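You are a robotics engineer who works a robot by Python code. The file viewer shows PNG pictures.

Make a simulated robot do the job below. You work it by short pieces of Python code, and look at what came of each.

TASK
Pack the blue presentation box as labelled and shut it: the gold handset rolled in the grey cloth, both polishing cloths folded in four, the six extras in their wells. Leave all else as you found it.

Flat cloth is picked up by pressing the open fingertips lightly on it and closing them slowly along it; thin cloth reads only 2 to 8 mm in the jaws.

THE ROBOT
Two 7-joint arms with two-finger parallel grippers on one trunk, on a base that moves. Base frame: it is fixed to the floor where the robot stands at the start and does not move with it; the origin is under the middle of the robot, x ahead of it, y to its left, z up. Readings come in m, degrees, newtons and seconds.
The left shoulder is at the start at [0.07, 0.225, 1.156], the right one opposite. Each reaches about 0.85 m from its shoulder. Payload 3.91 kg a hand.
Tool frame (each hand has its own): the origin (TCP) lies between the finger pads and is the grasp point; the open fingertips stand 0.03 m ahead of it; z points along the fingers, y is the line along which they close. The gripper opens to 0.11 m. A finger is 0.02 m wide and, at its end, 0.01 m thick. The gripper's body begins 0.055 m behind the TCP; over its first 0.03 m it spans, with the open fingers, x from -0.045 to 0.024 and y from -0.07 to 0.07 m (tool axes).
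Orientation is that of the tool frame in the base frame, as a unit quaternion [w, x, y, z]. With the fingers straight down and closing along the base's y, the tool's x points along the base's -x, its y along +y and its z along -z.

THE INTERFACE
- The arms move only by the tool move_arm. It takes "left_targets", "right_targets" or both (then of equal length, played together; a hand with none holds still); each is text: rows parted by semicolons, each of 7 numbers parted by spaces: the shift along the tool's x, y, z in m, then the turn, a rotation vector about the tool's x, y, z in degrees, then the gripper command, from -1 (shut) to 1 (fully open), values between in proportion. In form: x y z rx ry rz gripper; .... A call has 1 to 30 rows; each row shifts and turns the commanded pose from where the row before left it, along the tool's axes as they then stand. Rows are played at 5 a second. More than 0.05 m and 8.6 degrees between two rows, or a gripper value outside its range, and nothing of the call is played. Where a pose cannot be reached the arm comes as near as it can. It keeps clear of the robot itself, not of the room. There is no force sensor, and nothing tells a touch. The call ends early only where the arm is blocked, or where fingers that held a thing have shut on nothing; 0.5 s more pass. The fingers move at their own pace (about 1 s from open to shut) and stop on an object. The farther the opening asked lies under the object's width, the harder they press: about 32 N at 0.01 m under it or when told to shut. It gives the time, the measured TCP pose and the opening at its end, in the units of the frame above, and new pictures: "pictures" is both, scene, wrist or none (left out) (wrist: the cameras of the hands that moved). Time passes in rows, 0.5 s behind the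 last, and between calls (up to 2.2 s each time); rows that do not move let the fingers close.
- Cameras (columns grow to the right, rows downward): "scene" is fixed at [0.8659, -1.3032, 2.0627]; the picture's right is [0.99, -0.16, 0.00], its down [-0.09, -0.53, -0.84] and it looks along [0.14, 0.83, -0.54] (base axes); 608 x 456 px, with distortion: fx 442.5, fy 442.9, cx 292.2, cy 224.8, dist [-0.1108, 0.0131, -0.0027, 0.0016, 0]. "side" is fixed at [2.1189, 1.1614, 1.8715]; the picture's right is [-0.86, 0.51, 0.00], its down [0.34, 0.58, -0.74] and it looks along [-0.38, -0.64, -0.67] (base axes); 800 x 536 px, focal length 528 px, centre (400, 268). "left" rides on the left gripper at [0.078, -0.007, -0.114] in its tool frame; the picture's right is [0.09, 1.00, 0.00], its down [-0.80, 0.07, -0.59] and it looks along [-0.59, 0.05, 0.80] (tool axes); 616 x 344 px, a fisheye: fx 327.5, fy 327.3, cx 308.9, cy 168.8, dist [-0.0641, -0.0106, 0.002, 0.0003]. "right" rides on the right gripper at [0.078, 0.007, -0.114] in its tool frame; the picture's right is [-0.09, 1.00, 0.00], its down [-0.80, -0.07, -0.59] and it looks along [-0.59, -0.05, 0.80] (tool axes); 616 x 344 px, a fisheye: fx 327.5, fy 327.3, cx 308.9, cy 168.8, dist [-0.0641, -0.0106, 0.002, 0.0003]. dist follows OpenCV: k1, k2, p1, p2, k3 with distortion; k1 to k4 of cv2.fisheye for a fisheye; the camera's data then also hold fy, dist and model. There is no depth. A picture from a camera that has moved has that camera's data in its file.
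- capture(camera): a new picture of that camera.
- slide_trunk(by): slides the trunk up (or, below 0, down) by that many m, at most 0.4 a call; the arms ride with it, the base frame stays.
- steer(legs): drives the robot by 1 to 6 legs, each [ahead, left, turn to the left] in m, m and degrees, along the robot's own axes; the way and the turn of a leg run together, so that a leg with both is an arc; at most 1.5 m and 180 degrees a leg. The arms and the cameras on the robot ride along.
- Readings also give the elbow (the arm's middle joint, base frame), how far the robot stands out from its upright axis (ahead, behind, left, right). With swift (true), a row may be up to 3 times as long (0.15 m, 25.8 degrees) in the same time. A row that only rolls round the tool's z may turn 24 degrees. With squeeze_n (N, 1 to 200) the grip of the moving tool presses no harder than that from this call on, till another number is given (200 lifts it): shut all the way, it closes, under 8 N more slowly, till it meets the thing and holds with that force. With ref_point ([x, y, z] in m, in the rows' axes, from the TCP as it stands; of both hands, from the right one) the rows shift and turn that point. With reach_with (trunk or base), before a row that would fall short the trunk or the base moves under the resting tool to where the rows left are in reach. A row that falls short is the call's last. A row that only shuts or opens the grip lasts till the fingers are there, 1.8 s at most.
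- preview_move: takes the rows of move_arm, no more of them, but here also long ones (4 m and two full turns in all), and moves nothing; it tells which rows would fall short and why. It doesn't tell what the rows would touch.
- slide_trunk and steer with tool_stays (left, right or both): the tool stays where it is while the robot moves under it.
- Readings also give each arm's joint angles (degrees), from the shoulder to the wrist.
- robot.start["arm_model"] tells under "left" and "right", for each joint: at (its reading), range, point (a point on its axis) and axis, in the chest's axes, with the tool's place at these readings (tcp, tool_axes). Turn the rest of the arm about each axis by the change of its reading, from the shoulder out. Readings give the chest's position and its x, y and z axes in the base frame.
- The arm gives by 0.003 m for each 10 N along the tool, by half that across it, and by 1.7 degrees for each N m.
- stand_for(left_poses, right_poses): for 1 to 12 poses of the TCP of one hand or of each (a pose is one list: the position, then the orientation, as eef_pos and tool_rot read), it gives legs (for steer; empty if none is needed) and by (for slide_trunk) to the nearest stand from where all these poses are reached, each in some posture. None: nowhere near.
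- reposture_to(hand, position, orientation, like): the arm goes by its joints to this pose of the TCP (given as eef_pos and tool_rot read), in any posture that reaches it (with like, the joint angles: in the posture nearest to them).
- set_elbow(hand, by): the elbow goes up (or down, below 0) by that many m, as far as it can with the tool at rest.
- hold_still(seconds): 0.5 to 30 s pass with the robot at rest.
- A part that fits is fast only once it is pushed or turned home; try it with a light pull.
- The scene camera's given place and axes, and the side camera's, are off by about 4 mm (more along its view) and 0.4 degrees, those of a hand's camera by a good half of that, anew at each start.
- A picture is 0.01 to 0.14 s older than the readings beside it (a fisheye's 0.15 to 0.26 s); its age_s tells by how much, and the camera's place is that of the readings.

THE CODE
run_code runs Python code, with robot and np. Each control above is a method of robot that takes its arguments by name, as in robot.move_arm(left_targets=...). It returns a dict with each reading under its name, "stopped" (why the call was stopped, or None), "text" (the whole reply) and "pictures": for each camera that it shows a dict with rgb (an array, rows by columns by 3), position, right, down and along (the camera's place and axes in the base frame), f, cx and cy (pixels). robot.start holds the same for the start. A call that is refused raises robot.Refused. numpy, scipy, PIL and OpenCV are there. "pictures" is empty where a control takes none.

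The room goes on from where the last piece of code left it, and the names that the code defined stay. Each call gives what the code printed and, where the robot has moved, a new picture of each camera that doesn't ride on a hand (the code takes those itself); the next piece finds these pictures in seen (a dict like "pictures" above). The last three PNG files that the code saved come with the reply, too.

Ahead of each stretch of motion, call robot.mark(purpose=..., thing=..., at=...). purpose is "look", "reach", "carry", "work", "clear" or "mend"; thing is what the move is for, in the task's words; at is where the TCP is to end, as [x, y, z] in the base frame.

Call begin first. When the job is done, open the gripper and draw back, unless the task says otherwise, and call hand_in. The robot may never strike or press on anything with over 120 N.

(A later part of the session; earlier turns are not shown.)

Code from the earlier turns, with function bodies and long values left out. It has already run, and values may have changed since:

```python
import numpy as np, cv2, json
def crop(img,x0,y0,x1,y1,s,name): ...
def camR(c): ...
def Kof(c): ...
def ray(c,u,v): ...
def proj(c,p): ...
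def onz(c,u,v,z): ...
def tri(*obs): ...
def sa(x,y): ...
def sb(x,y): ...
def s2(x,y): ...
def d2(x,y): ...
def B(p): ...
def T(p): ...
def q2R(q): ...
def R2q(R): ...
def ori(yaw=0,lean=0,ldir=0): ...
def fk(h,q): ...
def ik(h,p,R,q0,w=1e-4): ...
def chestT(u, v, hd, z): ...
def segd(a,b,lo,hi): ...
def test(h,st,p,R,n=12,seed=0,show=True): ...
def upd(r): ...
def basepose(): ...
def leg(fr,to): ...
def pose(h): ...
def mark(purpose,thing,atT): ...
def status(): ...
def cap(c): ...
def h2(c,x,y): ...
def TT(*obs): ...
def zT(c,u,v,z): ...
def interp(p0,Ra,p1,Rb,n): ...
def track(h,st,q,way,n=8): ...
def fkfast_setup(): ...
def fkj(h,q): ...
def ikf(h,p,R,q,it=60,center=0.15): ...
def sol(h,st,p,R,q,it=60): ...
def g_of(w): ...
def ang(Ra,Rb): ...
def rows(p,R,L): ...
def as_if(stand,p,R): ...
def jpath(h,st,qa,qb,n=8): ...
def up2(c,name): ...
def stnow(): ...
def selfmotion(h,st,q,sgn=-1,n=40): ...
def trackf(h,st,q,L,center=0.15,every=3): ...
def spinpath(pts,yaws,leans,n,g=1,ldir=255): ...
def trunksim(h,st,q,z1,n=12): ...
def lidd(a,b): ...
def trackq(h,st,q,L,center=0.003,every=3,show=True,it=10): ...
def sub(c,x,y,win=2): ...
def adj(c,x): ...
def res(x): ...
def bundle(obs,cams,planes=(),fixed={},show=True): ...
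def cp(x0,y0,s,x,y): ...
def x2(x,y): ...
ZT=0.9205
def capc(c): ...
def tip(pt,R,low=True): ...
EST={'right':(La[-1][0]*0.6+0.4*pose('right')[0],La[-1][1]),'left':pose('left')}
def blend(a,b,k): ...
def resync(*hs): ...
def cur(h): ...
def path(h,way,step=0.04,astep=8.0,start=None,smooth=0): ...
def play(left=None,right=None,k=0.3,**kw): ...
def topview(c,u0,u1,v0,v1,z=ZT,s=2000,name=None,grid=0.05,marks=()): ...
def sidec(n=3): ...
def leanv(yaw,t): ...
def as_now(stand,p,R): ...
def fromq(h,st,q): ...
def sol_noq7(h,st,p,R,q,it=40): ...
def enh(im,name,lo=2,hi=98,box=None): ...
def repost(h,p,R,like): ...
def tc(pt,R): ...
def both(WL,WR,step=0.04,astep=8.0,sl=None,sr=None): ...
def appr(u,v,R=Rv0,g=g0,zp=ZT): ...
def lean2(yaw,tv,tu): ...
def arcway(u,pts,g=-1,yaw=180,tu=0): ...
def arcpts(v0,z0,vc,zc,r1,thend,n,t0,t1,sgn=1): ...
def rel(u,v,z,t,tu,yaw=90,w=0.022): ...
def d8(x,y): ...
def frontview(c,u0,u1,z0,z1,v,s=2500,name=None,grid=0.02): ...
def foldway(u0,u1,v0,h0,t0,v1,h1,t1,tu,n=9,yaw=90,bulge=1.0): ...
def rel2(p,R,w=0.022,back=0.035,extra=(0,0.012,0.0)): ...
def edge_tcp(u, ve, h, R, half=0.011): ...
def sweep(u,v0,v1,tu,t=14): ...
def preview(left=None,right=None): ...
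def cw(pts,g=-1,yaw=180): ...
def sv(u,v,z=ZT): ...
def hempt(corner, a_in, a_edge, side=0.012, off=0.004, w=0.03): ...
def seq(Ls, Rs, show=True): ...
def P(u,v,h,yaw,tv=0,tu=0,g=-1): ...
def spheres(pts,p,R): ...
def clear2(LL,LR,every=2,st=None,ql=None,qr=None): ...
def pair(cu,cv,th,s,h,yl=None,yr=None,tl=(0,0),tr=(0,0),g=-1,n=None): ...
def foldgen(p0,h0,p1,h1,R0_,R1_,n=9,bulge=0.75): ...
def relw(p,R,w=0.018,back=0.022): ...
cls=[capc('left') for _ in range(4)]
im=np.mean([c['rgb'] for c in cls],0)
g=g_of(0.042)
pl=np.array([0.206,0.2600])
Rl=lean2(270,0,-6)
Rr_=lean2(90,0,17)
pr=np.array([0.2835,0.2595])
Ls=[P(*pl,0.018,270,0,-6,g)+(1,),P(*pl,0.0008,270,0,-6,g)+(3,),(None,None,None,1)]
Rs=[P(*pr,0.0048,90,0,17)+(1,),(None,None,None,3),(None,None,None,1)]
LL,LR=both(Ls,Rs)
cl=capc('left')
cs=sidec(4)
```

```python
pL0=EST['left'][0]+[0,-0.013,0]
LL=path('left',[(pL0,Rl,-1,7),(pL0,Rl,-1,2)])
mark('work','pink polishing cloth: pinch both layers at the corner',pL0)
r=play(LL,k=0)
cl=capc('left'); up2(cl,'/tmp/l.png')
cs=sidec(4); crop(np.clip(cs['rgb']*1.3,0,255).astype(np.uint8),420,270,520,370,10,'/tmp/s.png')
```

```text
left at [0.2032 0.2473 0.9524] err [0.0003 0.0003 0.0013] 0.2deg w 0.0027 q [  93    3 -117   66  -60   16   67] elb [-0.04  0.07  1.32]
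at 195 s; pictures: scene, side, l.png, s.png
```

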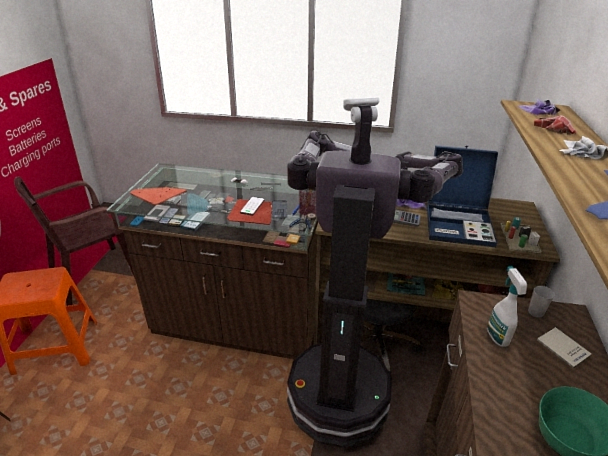

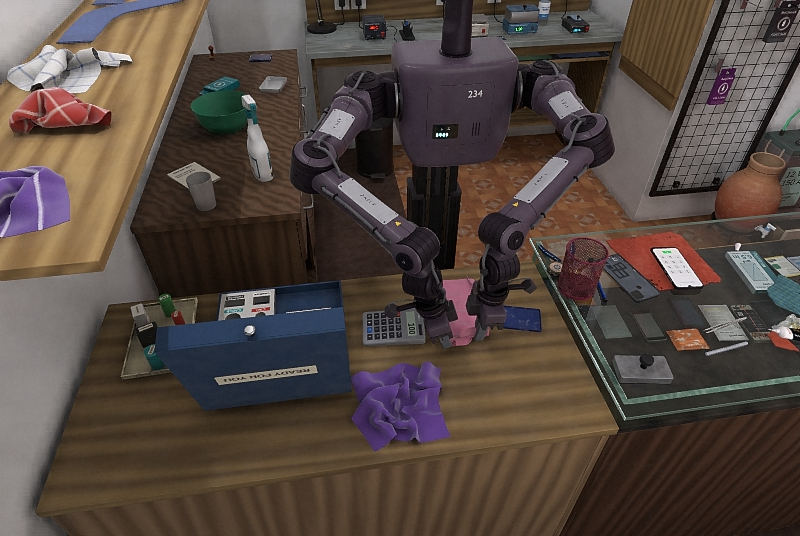

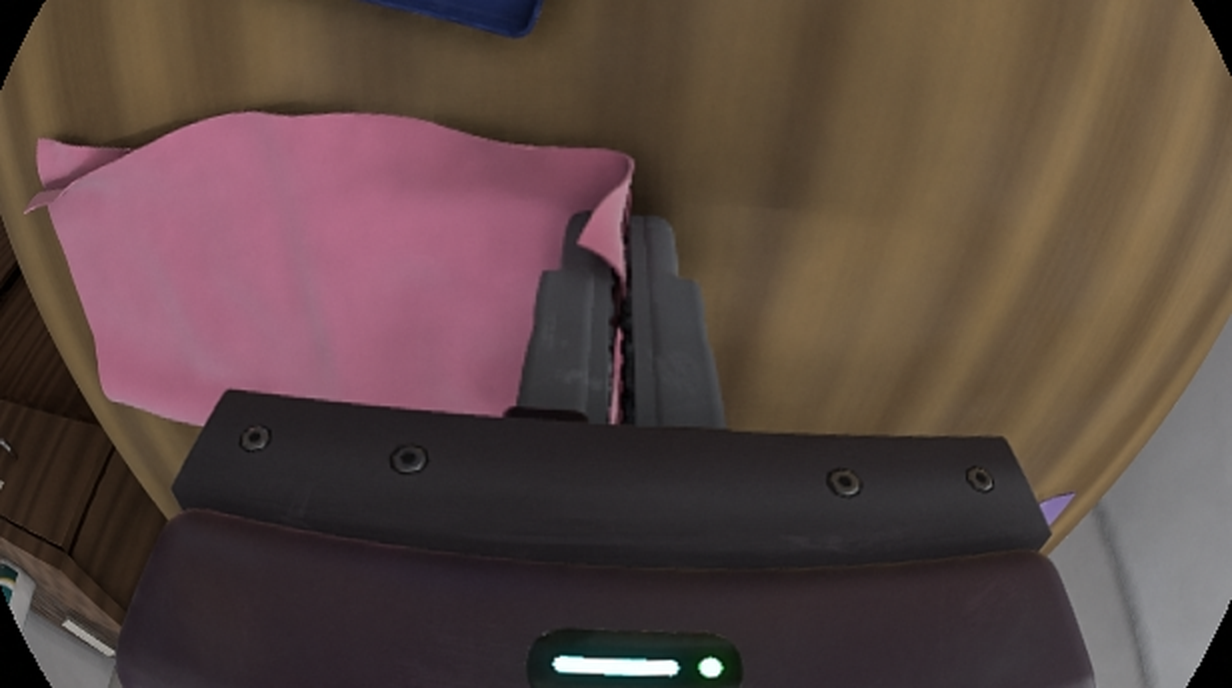

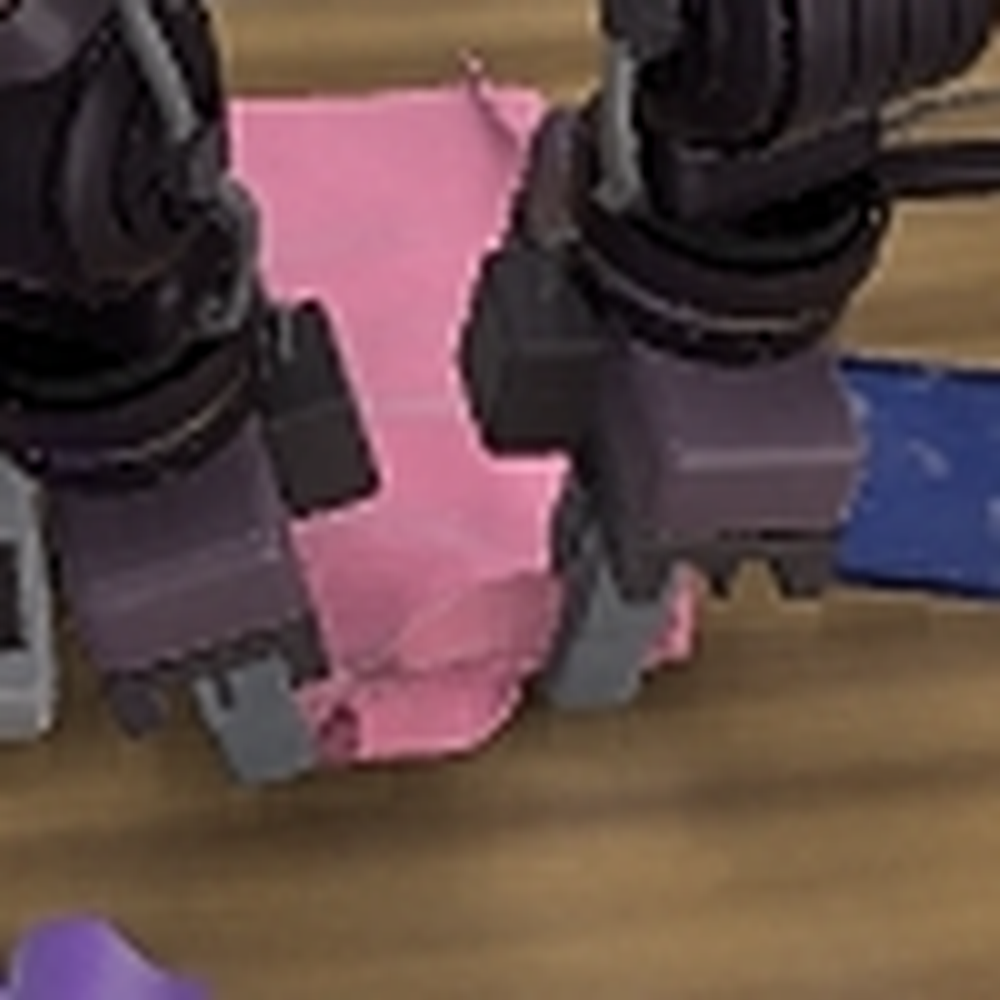

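```python
pl=np.array([0.2062,0.247])
Ls=[P(pl[0],pl[1]-0.002,0.018,270,0,-7)+(2,),P(pl[0]-0.001,pl[1]-0.013,0.045,270,0,-9)+(2,),(None,None,None,1)]
Rs=[P(pr[0],pr[1]-0.003,0.02,90,0,16)+(2,),P(pr[0]-0.001,pr[1]-0.015,0.047,90,0,14)+(2,),(None,None,None,1)]
LL,LR=both(Ls,Rs); clear2(LL,LR,every=0)
mark('work','pink polishing cloth: second fold',tc([0.284,0.06,ZT+0.01],Rr_))
r=play(LL,LR,k=0.3)
cr=capc('right'); up2(cr,'/tmp/r.png')
cl=capc('left'); up2(cl,'/tmp/l.png')
cs=sidec(4); crop(np.clip(cs['rgb']*1.3,0,255).astype(np.uint8),420,270,520,370,10,'/tmp/s.png')
```

```text
min gap 0.021
left at [0.1999 0.2336 0.9954] err [-0.0006 -0.0004  0.0003] 0.2deg w 0.0027 q [  97    9 -112   76  -62   15   69] elb [-0.07  0.07  1.34]
right at [0.2897 0.245  0.9964] err [-0.0001  0.0005 -0.0002] 0.1deg w 0.002 q [  91   32 -103   84  -67   10   53] elb [0.55 0.04 1.31]
at 197 s; pictures: scene, side, r.png, l.png, s.png
```

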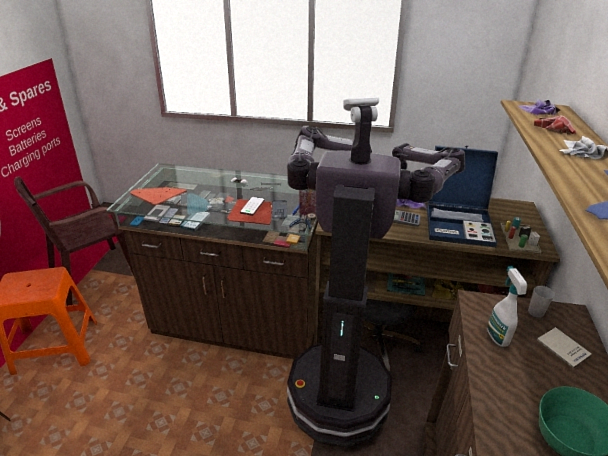

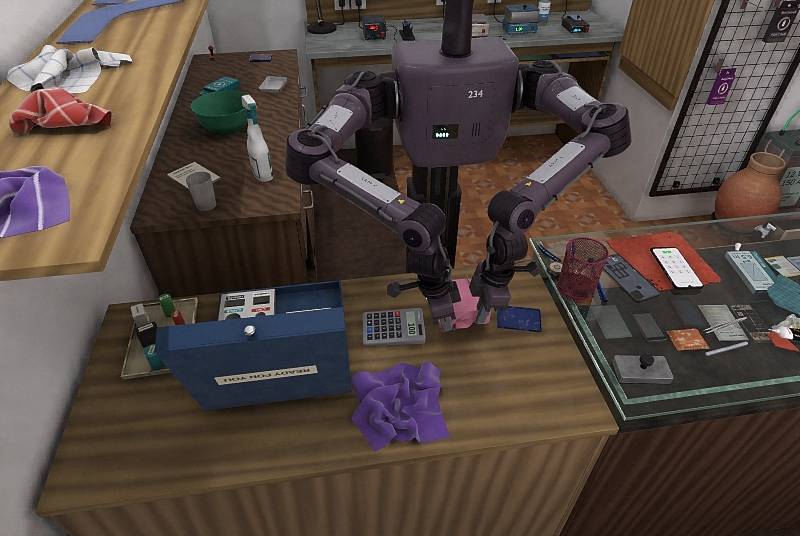

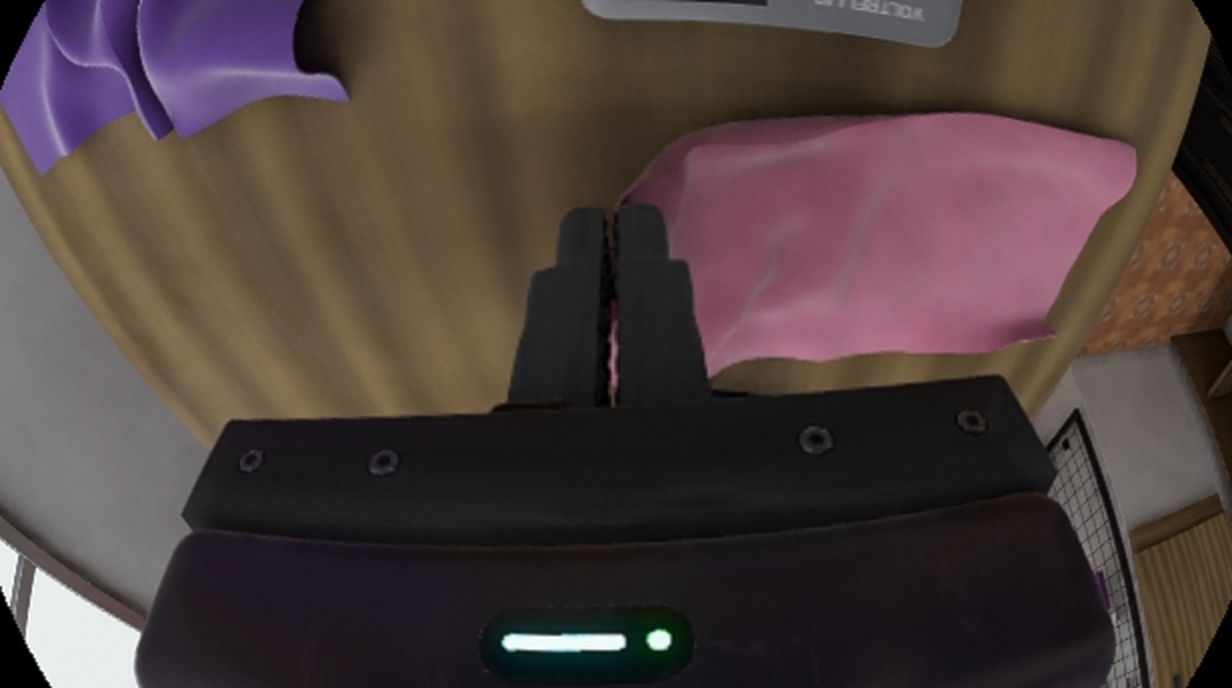

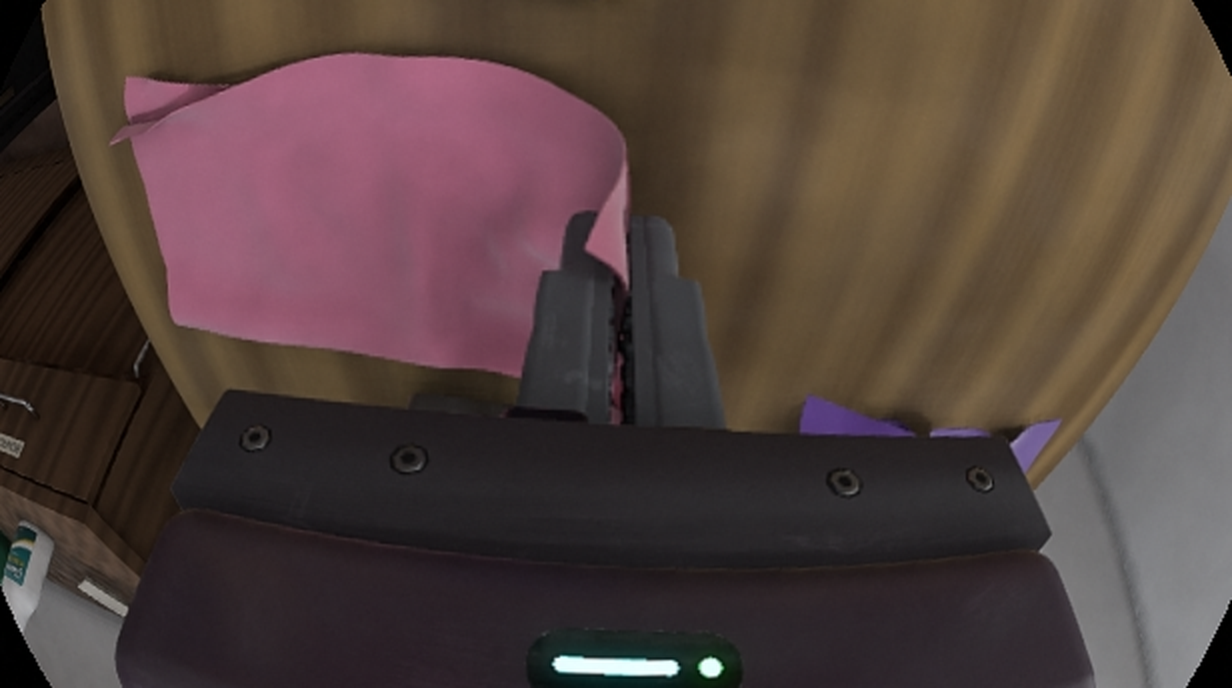

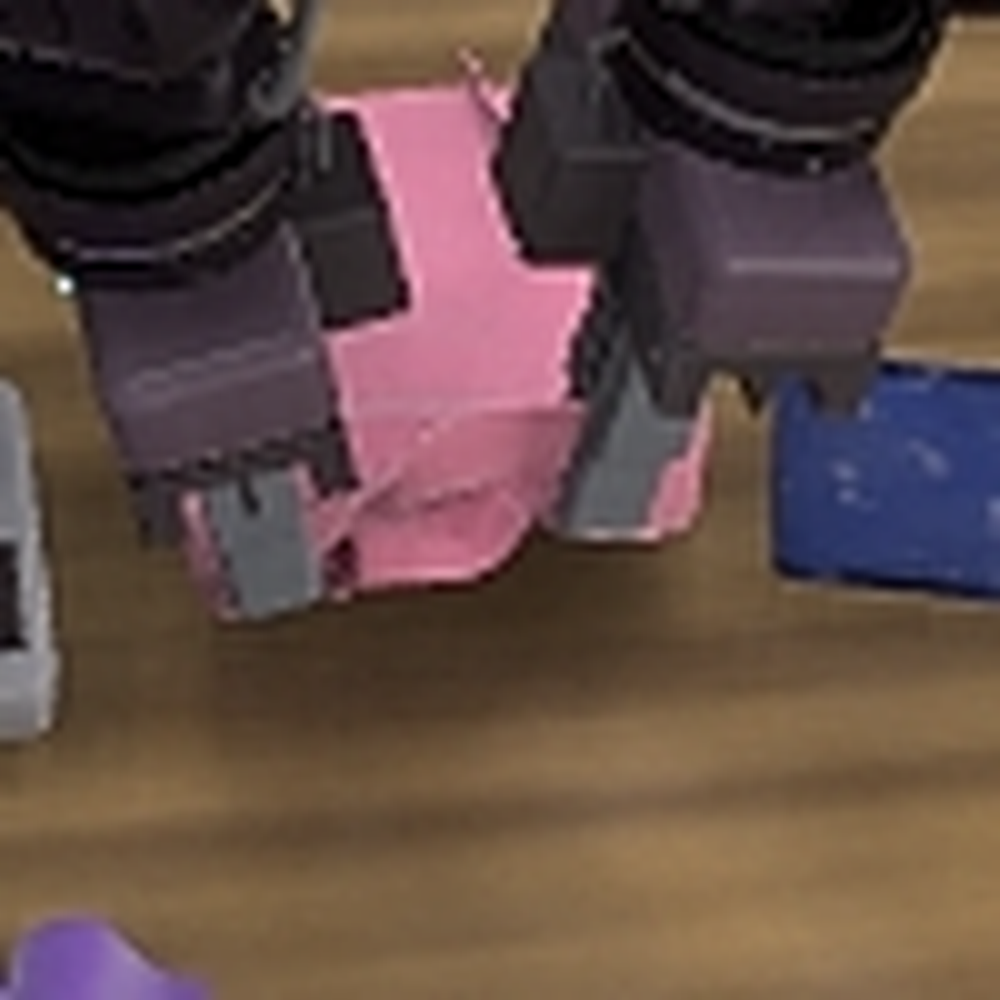

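```python
print('Bm corner',zT(*h2(cl,126,78),ZT+0.001).round(4))
print('T tip',TT(h2(cl,111,144),h2(cr,1054,338)), TT(h2(cl,111,144),(cs,*cp(420,270,10,467,55))))
print('spine corner',TT(h2(cl,176,323),h2(cr,1135,150)), zT(*h2(cr,1135,150),ZT+0.006).round(4), zT(*h2(cl,176,323),ZT+0.006).round(4))
print([zT(cs,*cp(420,270,10,x,y),ZT+0.002)[:2].round(4) for x,y in [(330,101),(460,88)]])
topview(cr,0.13,0.33,0.0,0.24,ZT+0.003,4000,'/tmp/r.png',grid=0.01)
topview(cl,0.13,0.33,0.0,0.24,ZT+0.003,4000,'/tmp/l.png',grid=0.01);
```

```text
Bm corner [0.1657 0.0508 0.9215]
T tip (array([0.1853, 0.0485, 0.9363]), [0.0003, 0.0003]) (array([0.1882, 0.0424, 0.9306]), [0.0004, 0.0004])
spine corner (array([0.2865, 0.0374, 0.9252]), [0.0019, 0.0019]) [0.2882 0.042  0.9265] [0.2868 0.0359 0.9265]
[array([0.2251, 0.0469]), array([0.1904, 0.0467])]
at 197 s; pictures: r.png, l.png
```

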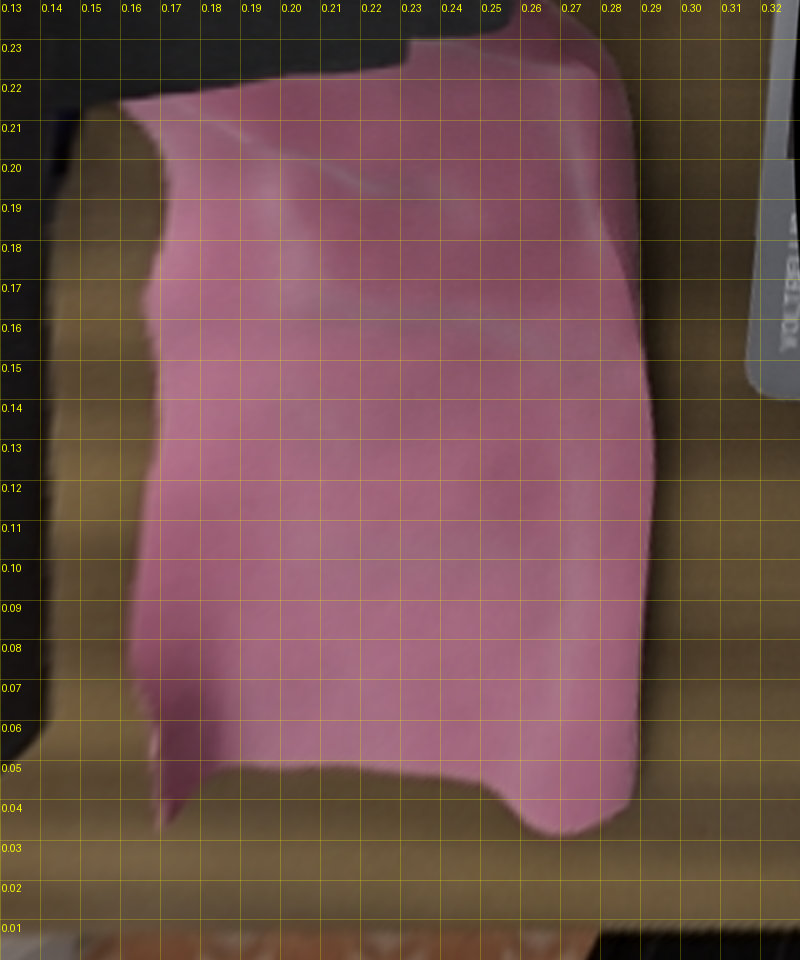

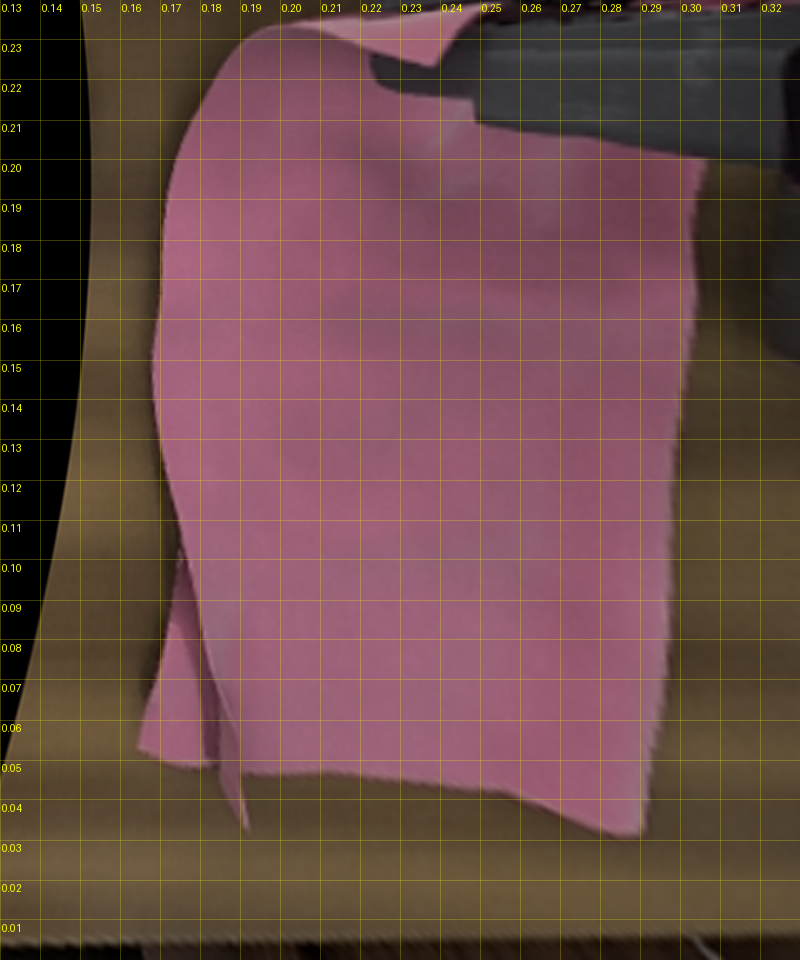

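```python
def arc2(p0,h0,p1,h1,hap,yaw,tv1,tu0,tu1,n=10,tv0=0):
    W=[]; p0=np.array(p0); p1=np.array(p1); a0=np.arcsin(min(0.99,(h0-h1)/(hap-h1)))
    for s_ in np.linspace(0,1,n+1)[1:]:
        e=0.6*s_+0.4*np.sin(s_*np.pi/2); a=a0+(np.pi-a0)*e
        f=(np.cos(a0)-np.cos(a))/(np.cos(a0)+1); xy=p0+(p1-p0)*f
        sh=np.sin(a) if a<np.pi/2 else 0.75*np.sin(a)+0.25*(1-(a-np.pi/2)/(np.pi/2))
        W.append(P(xy[0],xy[1],h1+(hap-h1)*sh,yaw,tv0+(tv1-tv0)*min(1,1.2*e),tu0+(tu1-tu0)*e)+(1,))
    return W
fl=np.array([0.193,0.0855]); fr=np.array([0.2765,0.0665])
for tv in (-24,-16):
    Ls=arc2((0.2052,0.234),0.045,fl,0.011,0.080,270,tv,-9,-10)+[(None,None,None,1)]
    Rs=arc2((0.2825,0.2445),0.047,fr,0.014,0.088,90,tv,14,11)+[(None,None,None,1)]
    LL,LR=both(Ls,Rs); clear2(LL,LR,every=3)
    pv=preview(LL,LR)
    if 'every row' in pv['text']: break
print([(w[0]+w[1]@[0,0,0.03]-[0,0,ZT]).round(3).tolist() for w in Ls[:-1]])
```

```text
0 [0.2  0.22 1.01] [0.29 0.22 1.02] gap 0.021 (22, 22) e 0.000 0.000 q5 -62 -66 shelf 0.24
3 [0.19 0.14 1.03] [0.29 0.14 1.03] gap 0.023 (26, 18) e 0.000 0.000 q5 -62 -65 shelf 0.20
6 [0.19 0.09 0.99] [0.28 0.07 1.  ] gap 0.026 (14, 30) e 0.000 0.000 q5 -63 -62 shelf 0.21
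9 [0.19 0.07 0.96] [0.28 0.05 0.96] gap 0.025 (26, 14) e 0.000 0.000 q5 -60 -56 shelf 0.23
10 [0.19 0.07 0.96] [0.28 0.05 0.96] gap 0.025 (26, 14) e 0.000 0.000 q5 -61 -57 shelf 0.23
min gap 0.021
every row is in reach
[[0.204, 0.218, 0.062], [0.202, 0.197, 0.074], [0.2, 0.173, 0.08], [0.198, 0.15, 0.077], [0.197, 0.129, 0.069], [0.195, 0.111, 0.058], [0.194, 0.099, 0.046], [0.193, 0.091, 0.034], [0.193, 0.087, 0.022], [0.193, 0.085, 0.011]]
at 197 s; pictures: scene, side
```

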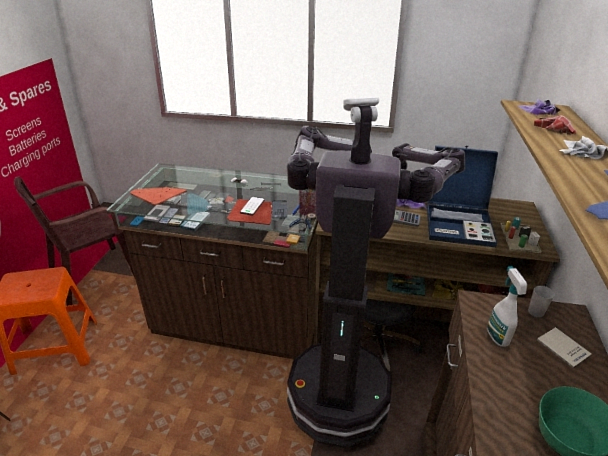

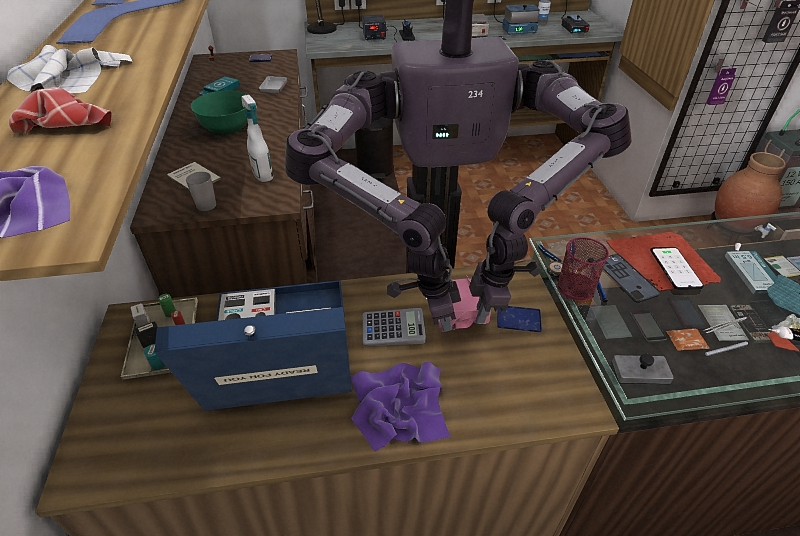

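```python
for tv in (-33,-28,-24):
    Ls=arc2((0.2052,0.234),0.045,fl,0.012,0.080,270,tv,-9,-10)+[(None,None,None,1)]
    Rs=arc2((0.2825,0.2445),0.047,fr,0.015,0.088,90,tv,14,11)+[(None,None,None,1)]
    LL,LR=both(Ls,Rs)
    pv=preview(LL,LR)
    if 'every row' in pv['text']: break
print(tv); clear2(LL,LR,every=0); RLf=Ls[-2][1]; RRf=Rs[-2][1]
if 'every row' in pv['text']:
    mark('work','pink polishing cloth: second fold',LR[-1][0])
    r=play(LL,LR,k=0.3)
    cr=capc('right'); up2(cr,'/tmp/r.png')
    cl=capc('left'); up2(cl,'/tmp/l.png')
    cs=sidec(4); topview(cs,0.1,0.36,-0.03,0.23,ZT+0.004,3600,'/tmp/s.png',grid=0.02);
```

```text
every row is in reach
-33
min gap 0.021
left at [0.188  0.0693 0.9566] err [ 0.0002 -0.0001 -0.0007] 0.3deg w 0.0027 q [  95    8 -122  123  -62  -47  108] elb [-0.07  0.07  1.33]
right at [0.2826 0.051  0.9605] err [0.0004 0.0006 0.0003] 0.4deg w 0.002 q [  83   49 -120  137  -41  -58   62] elb [ 0.62 -0.02  1.28]
at 200 s; pictures: scene, side, r.png, l.png, s.png
```

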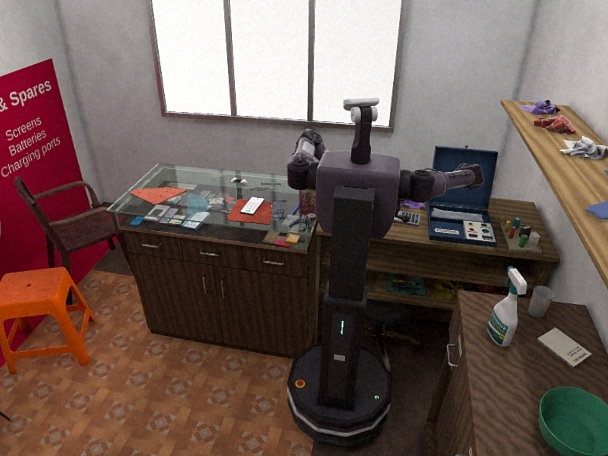

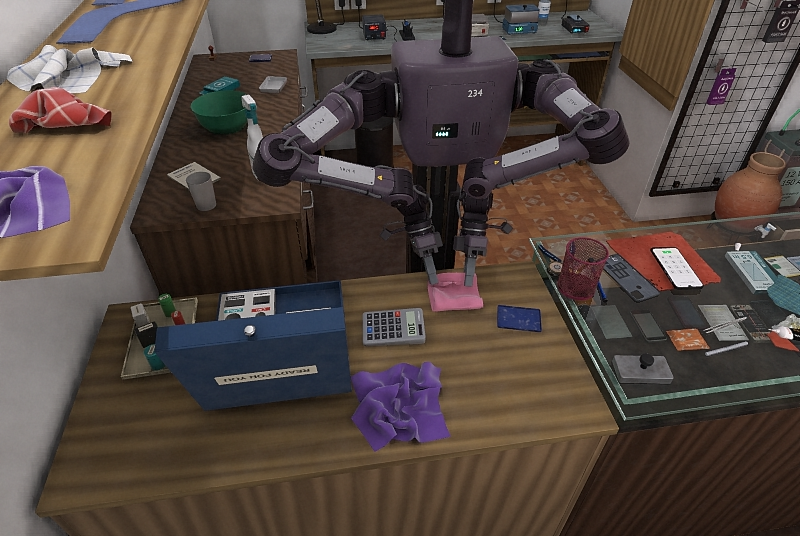

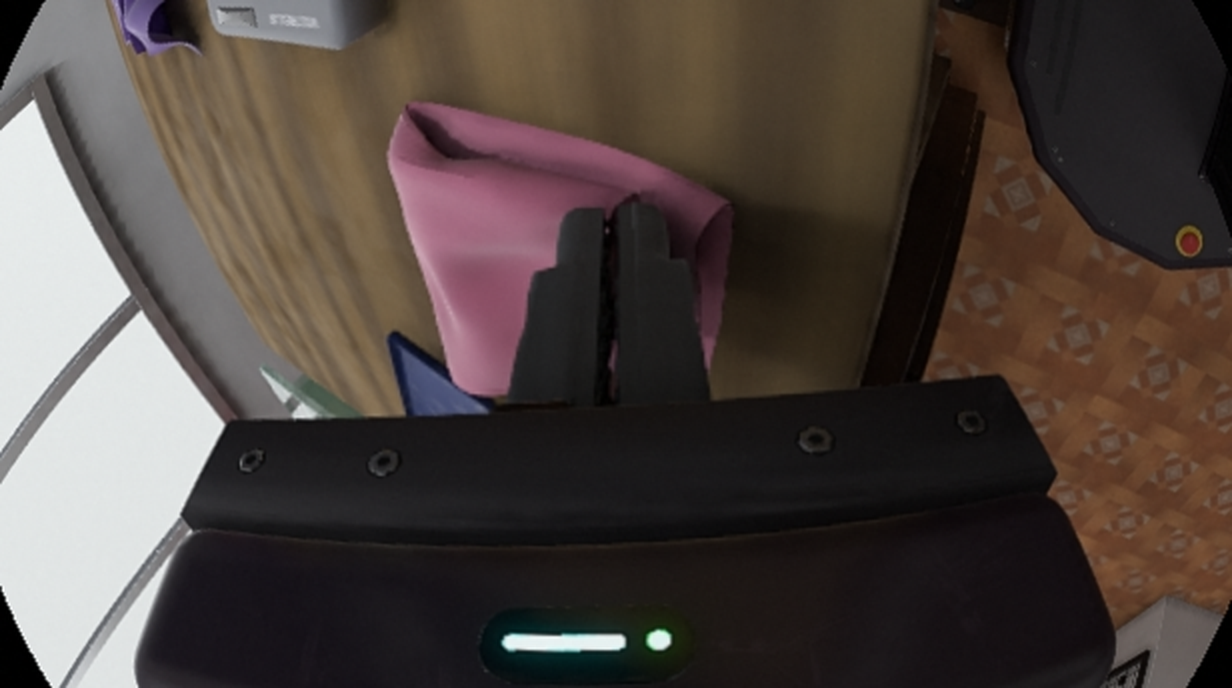

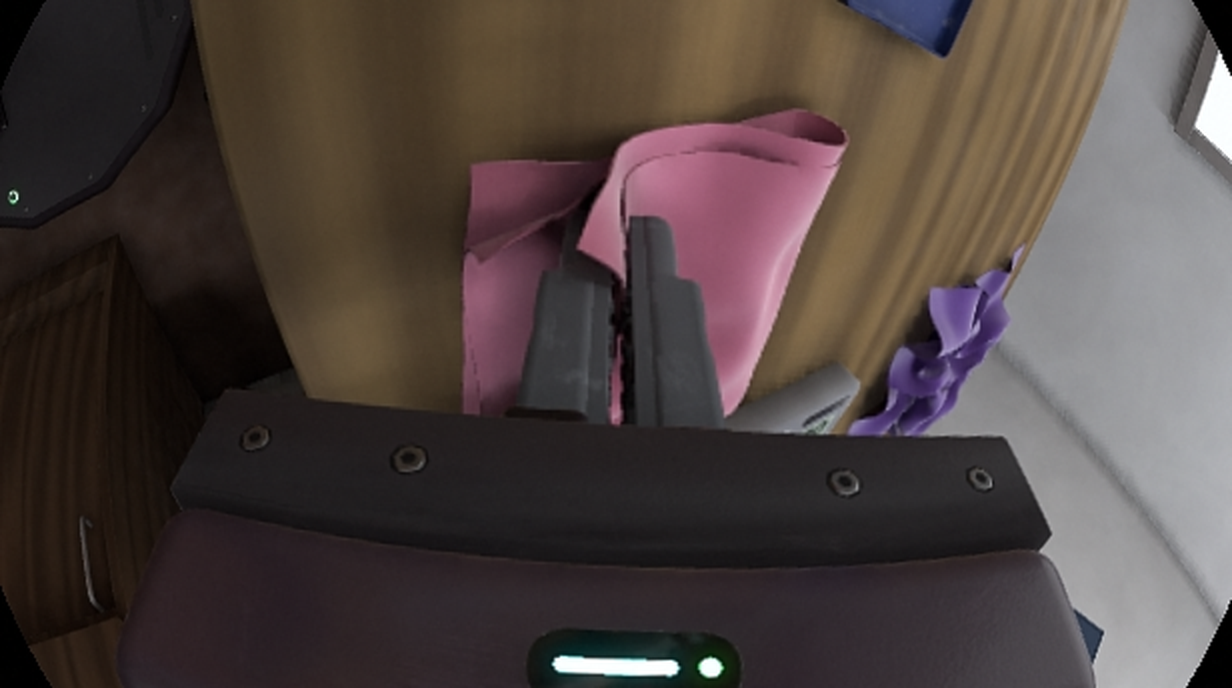

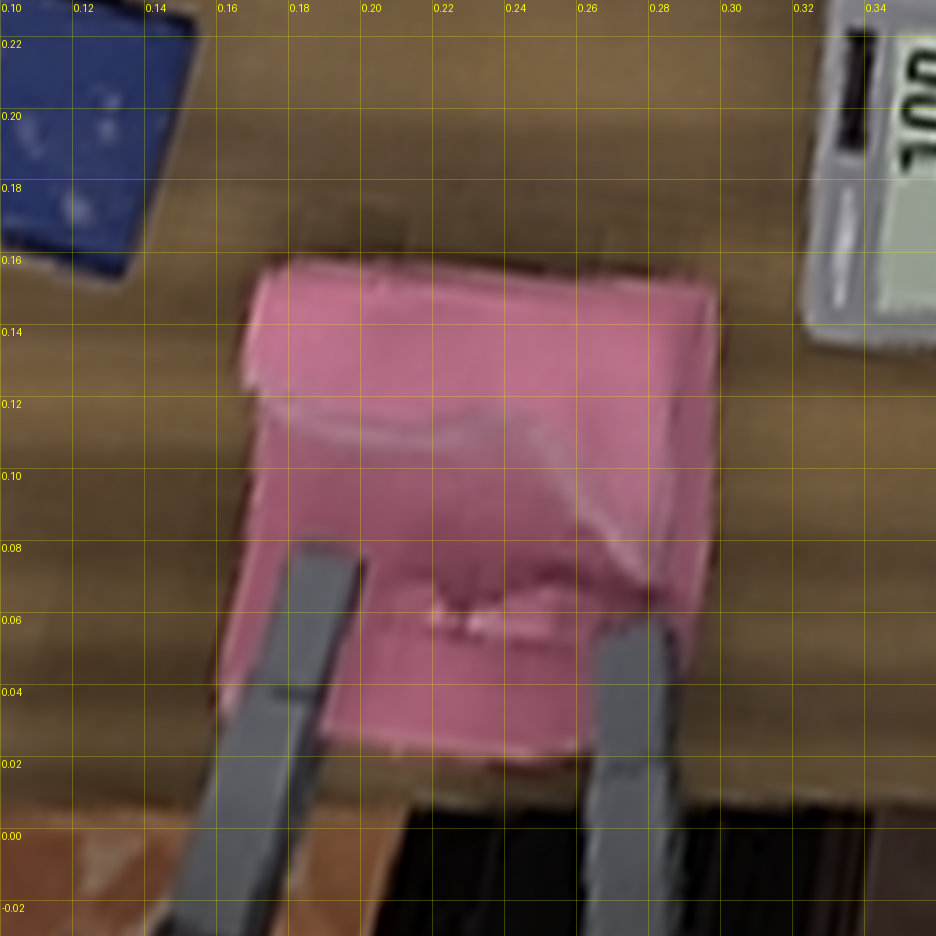

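```python
def rel3(p,R,w=0.022,back=0.04,extra=(0,-0.010,0.0)):
    up=R[:,1]*np.sign(R[2,1]); q=np.array(p,float)+up*w*0.35
    return [(tc(q,R),R,g_of(w),2),(tc(q-R[:,2]*back+np.array(extra),R),R,g_of(w+0.006),3),(None,None,None,1)]
LL,LR=both(rel3([*fl,ZT+0.012],RLf,back=0.05,extra=(-0.003,-0.008,0)),rel3([*fr,ZT+0.015],RRf,back=0.04,extra=(0.003,-0.004,0.003)))
pv=preview(LL,LR)
if 'every row' in pv['text']:
    mark('clear','pink polishing cloth: let go after the second fold',LR[-1][0])
    r=play(LL,LR,k=0.3)
    cr=capc('right'); up2(cr,'/tmp/r.png')
    cl=capc('left'); up2(cl,'/tmp/l.png')
    cs=sidec(4); topview(cs,0.1,0.36,-0.03,0.23,ZT+0.004,3600,'/tmp/s.png',grid=0.02);
```

```text
every row is in reach
left at [0.1761 0.0411 1.0025] err [ 0.      0.0001 -0.0003] 0.3deg w 0.0289 q [ 101    7 -118  133  -72  -42  121] elb [-0.06  0.07  1.36]
right at [0.293  0.0321 1.0004] err [0.0001 0.0005 0.0001] 0.4deg w 0.0285 q [ 44  52 -71 144 -79 -61  70] elb [ 0.64 -0.08  1.18]
at 203 s; pictures: scene, side, r.png, l.png, s.png
```

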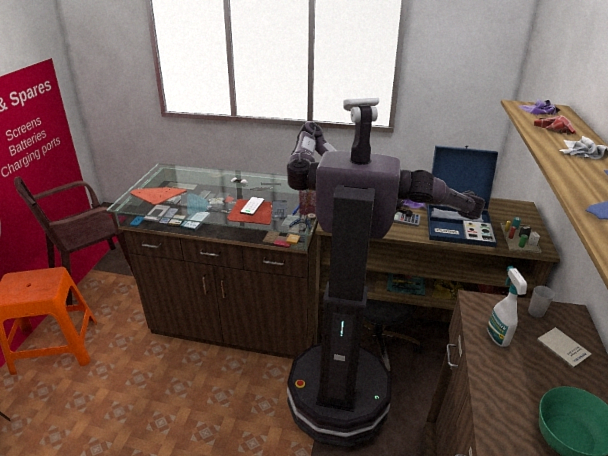

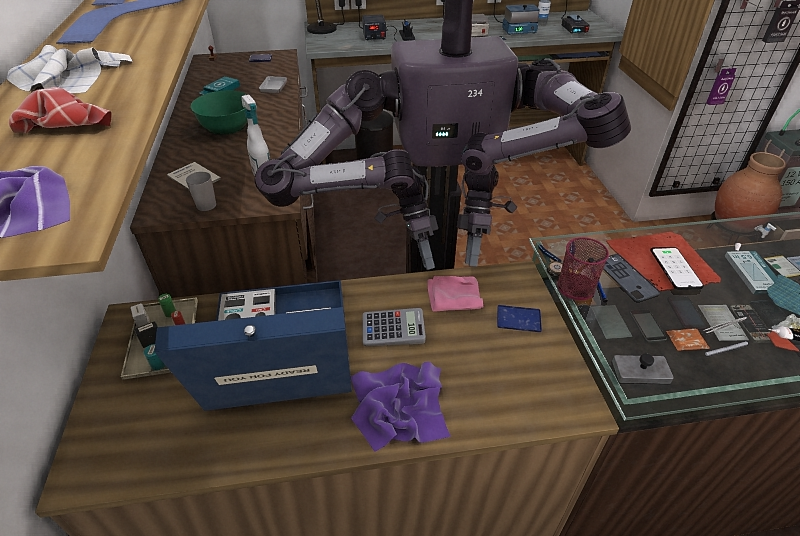

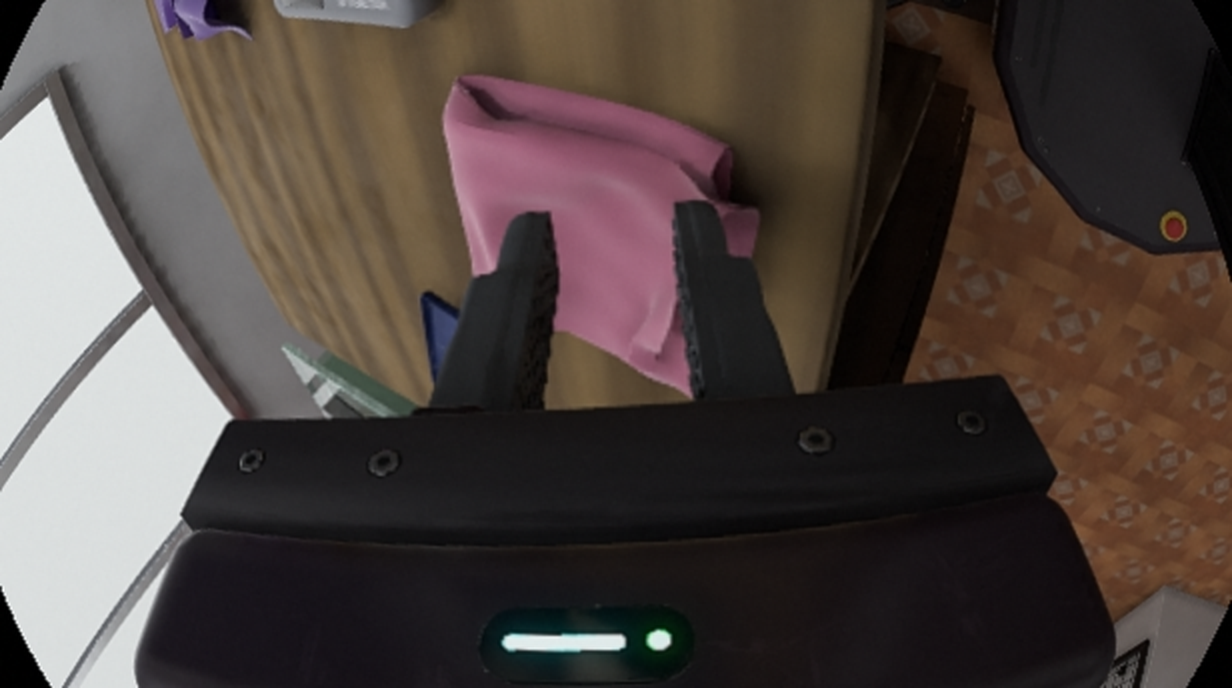

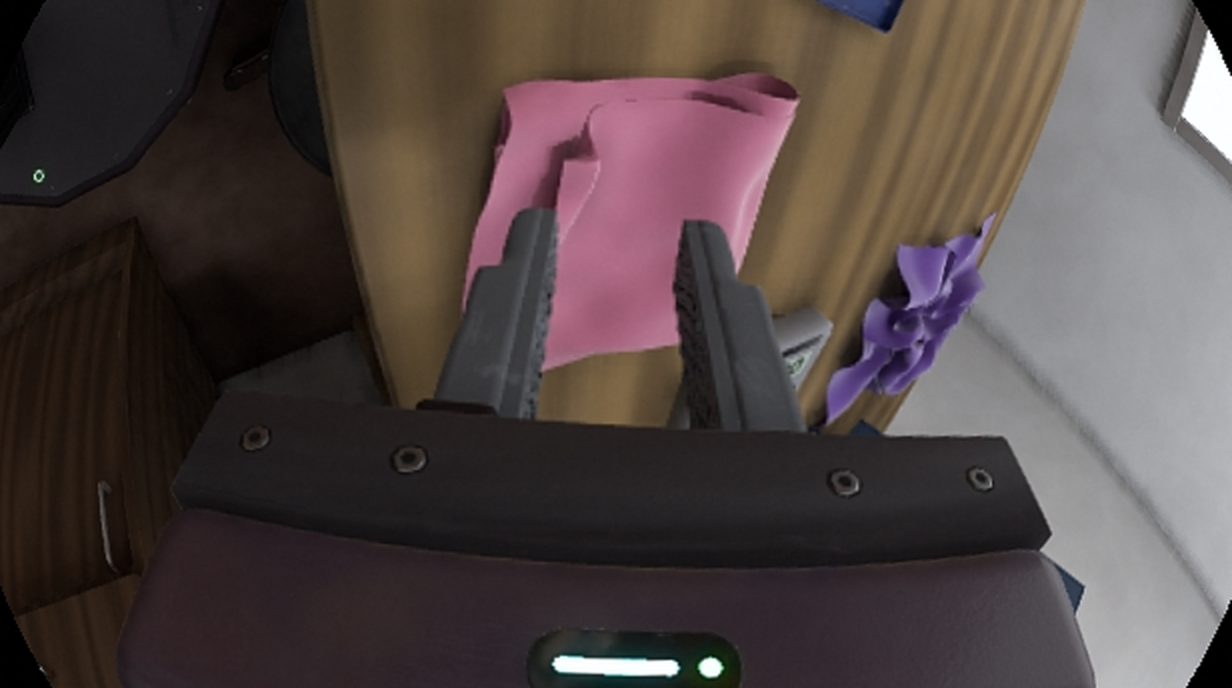

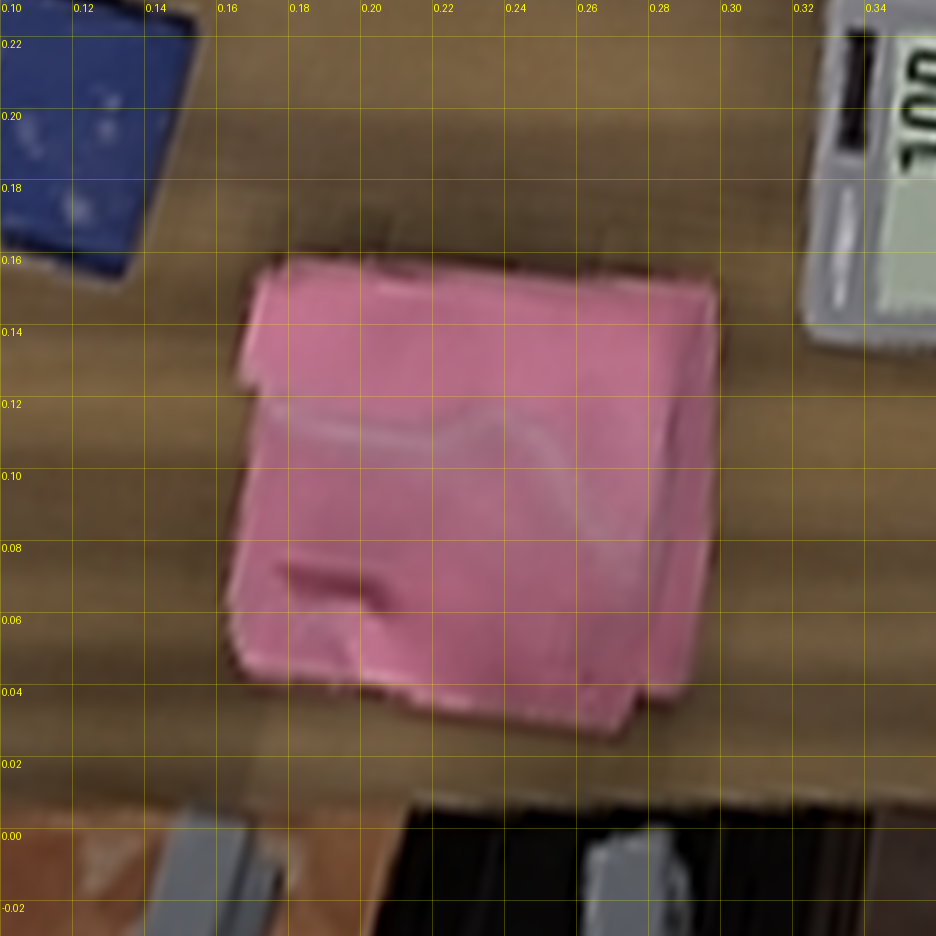

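```python
cls=[capc('left') for _ in range(4)]; im=np.mean([c['rgb'] for c in cls],0)
crop(np.clip((im-30)*1.5,0,255).astype(np.uint8),225,25,405,190,6,'/tmp/l.png')
crs=[capc('right') for _ in range(4)]; im=np.mean([c['rgb'] for c in crs],0)
crop(np.clip((im-30)*1.5,0,255).astype(np.uint8),210,25,390,205,6,'/tmp/r.png')
cs=sidec(8); crop(np.clip((cs['rgb'].astype(float)-40)*1.5,0,255).astype(np.uint8),420,268,492,318,15,'/tmp/s.png')
print(TT(h2(cl,564,160),h2(cr,660,355)), TT(h2(cl,600,160),h2(cr,636,345)))
print('centre corner',TT(h2(cr,460,77),(cs,*proj(cs,B(np.array([[0.299,0.151,ZT+0.004]])))[0])))
```

```text
(array([0.1849, 0.067 , 0.9281]), [0.0002, 0.0002]) (array([0.1868, 0.0783, 0.9299]), [0.0009, 0.0009])
centre corner (array([0.2973, 0.1496, 0.9238]), [0.0017, 0.0017])
at 203 s; pictures: l.png, r.png, s.png
```

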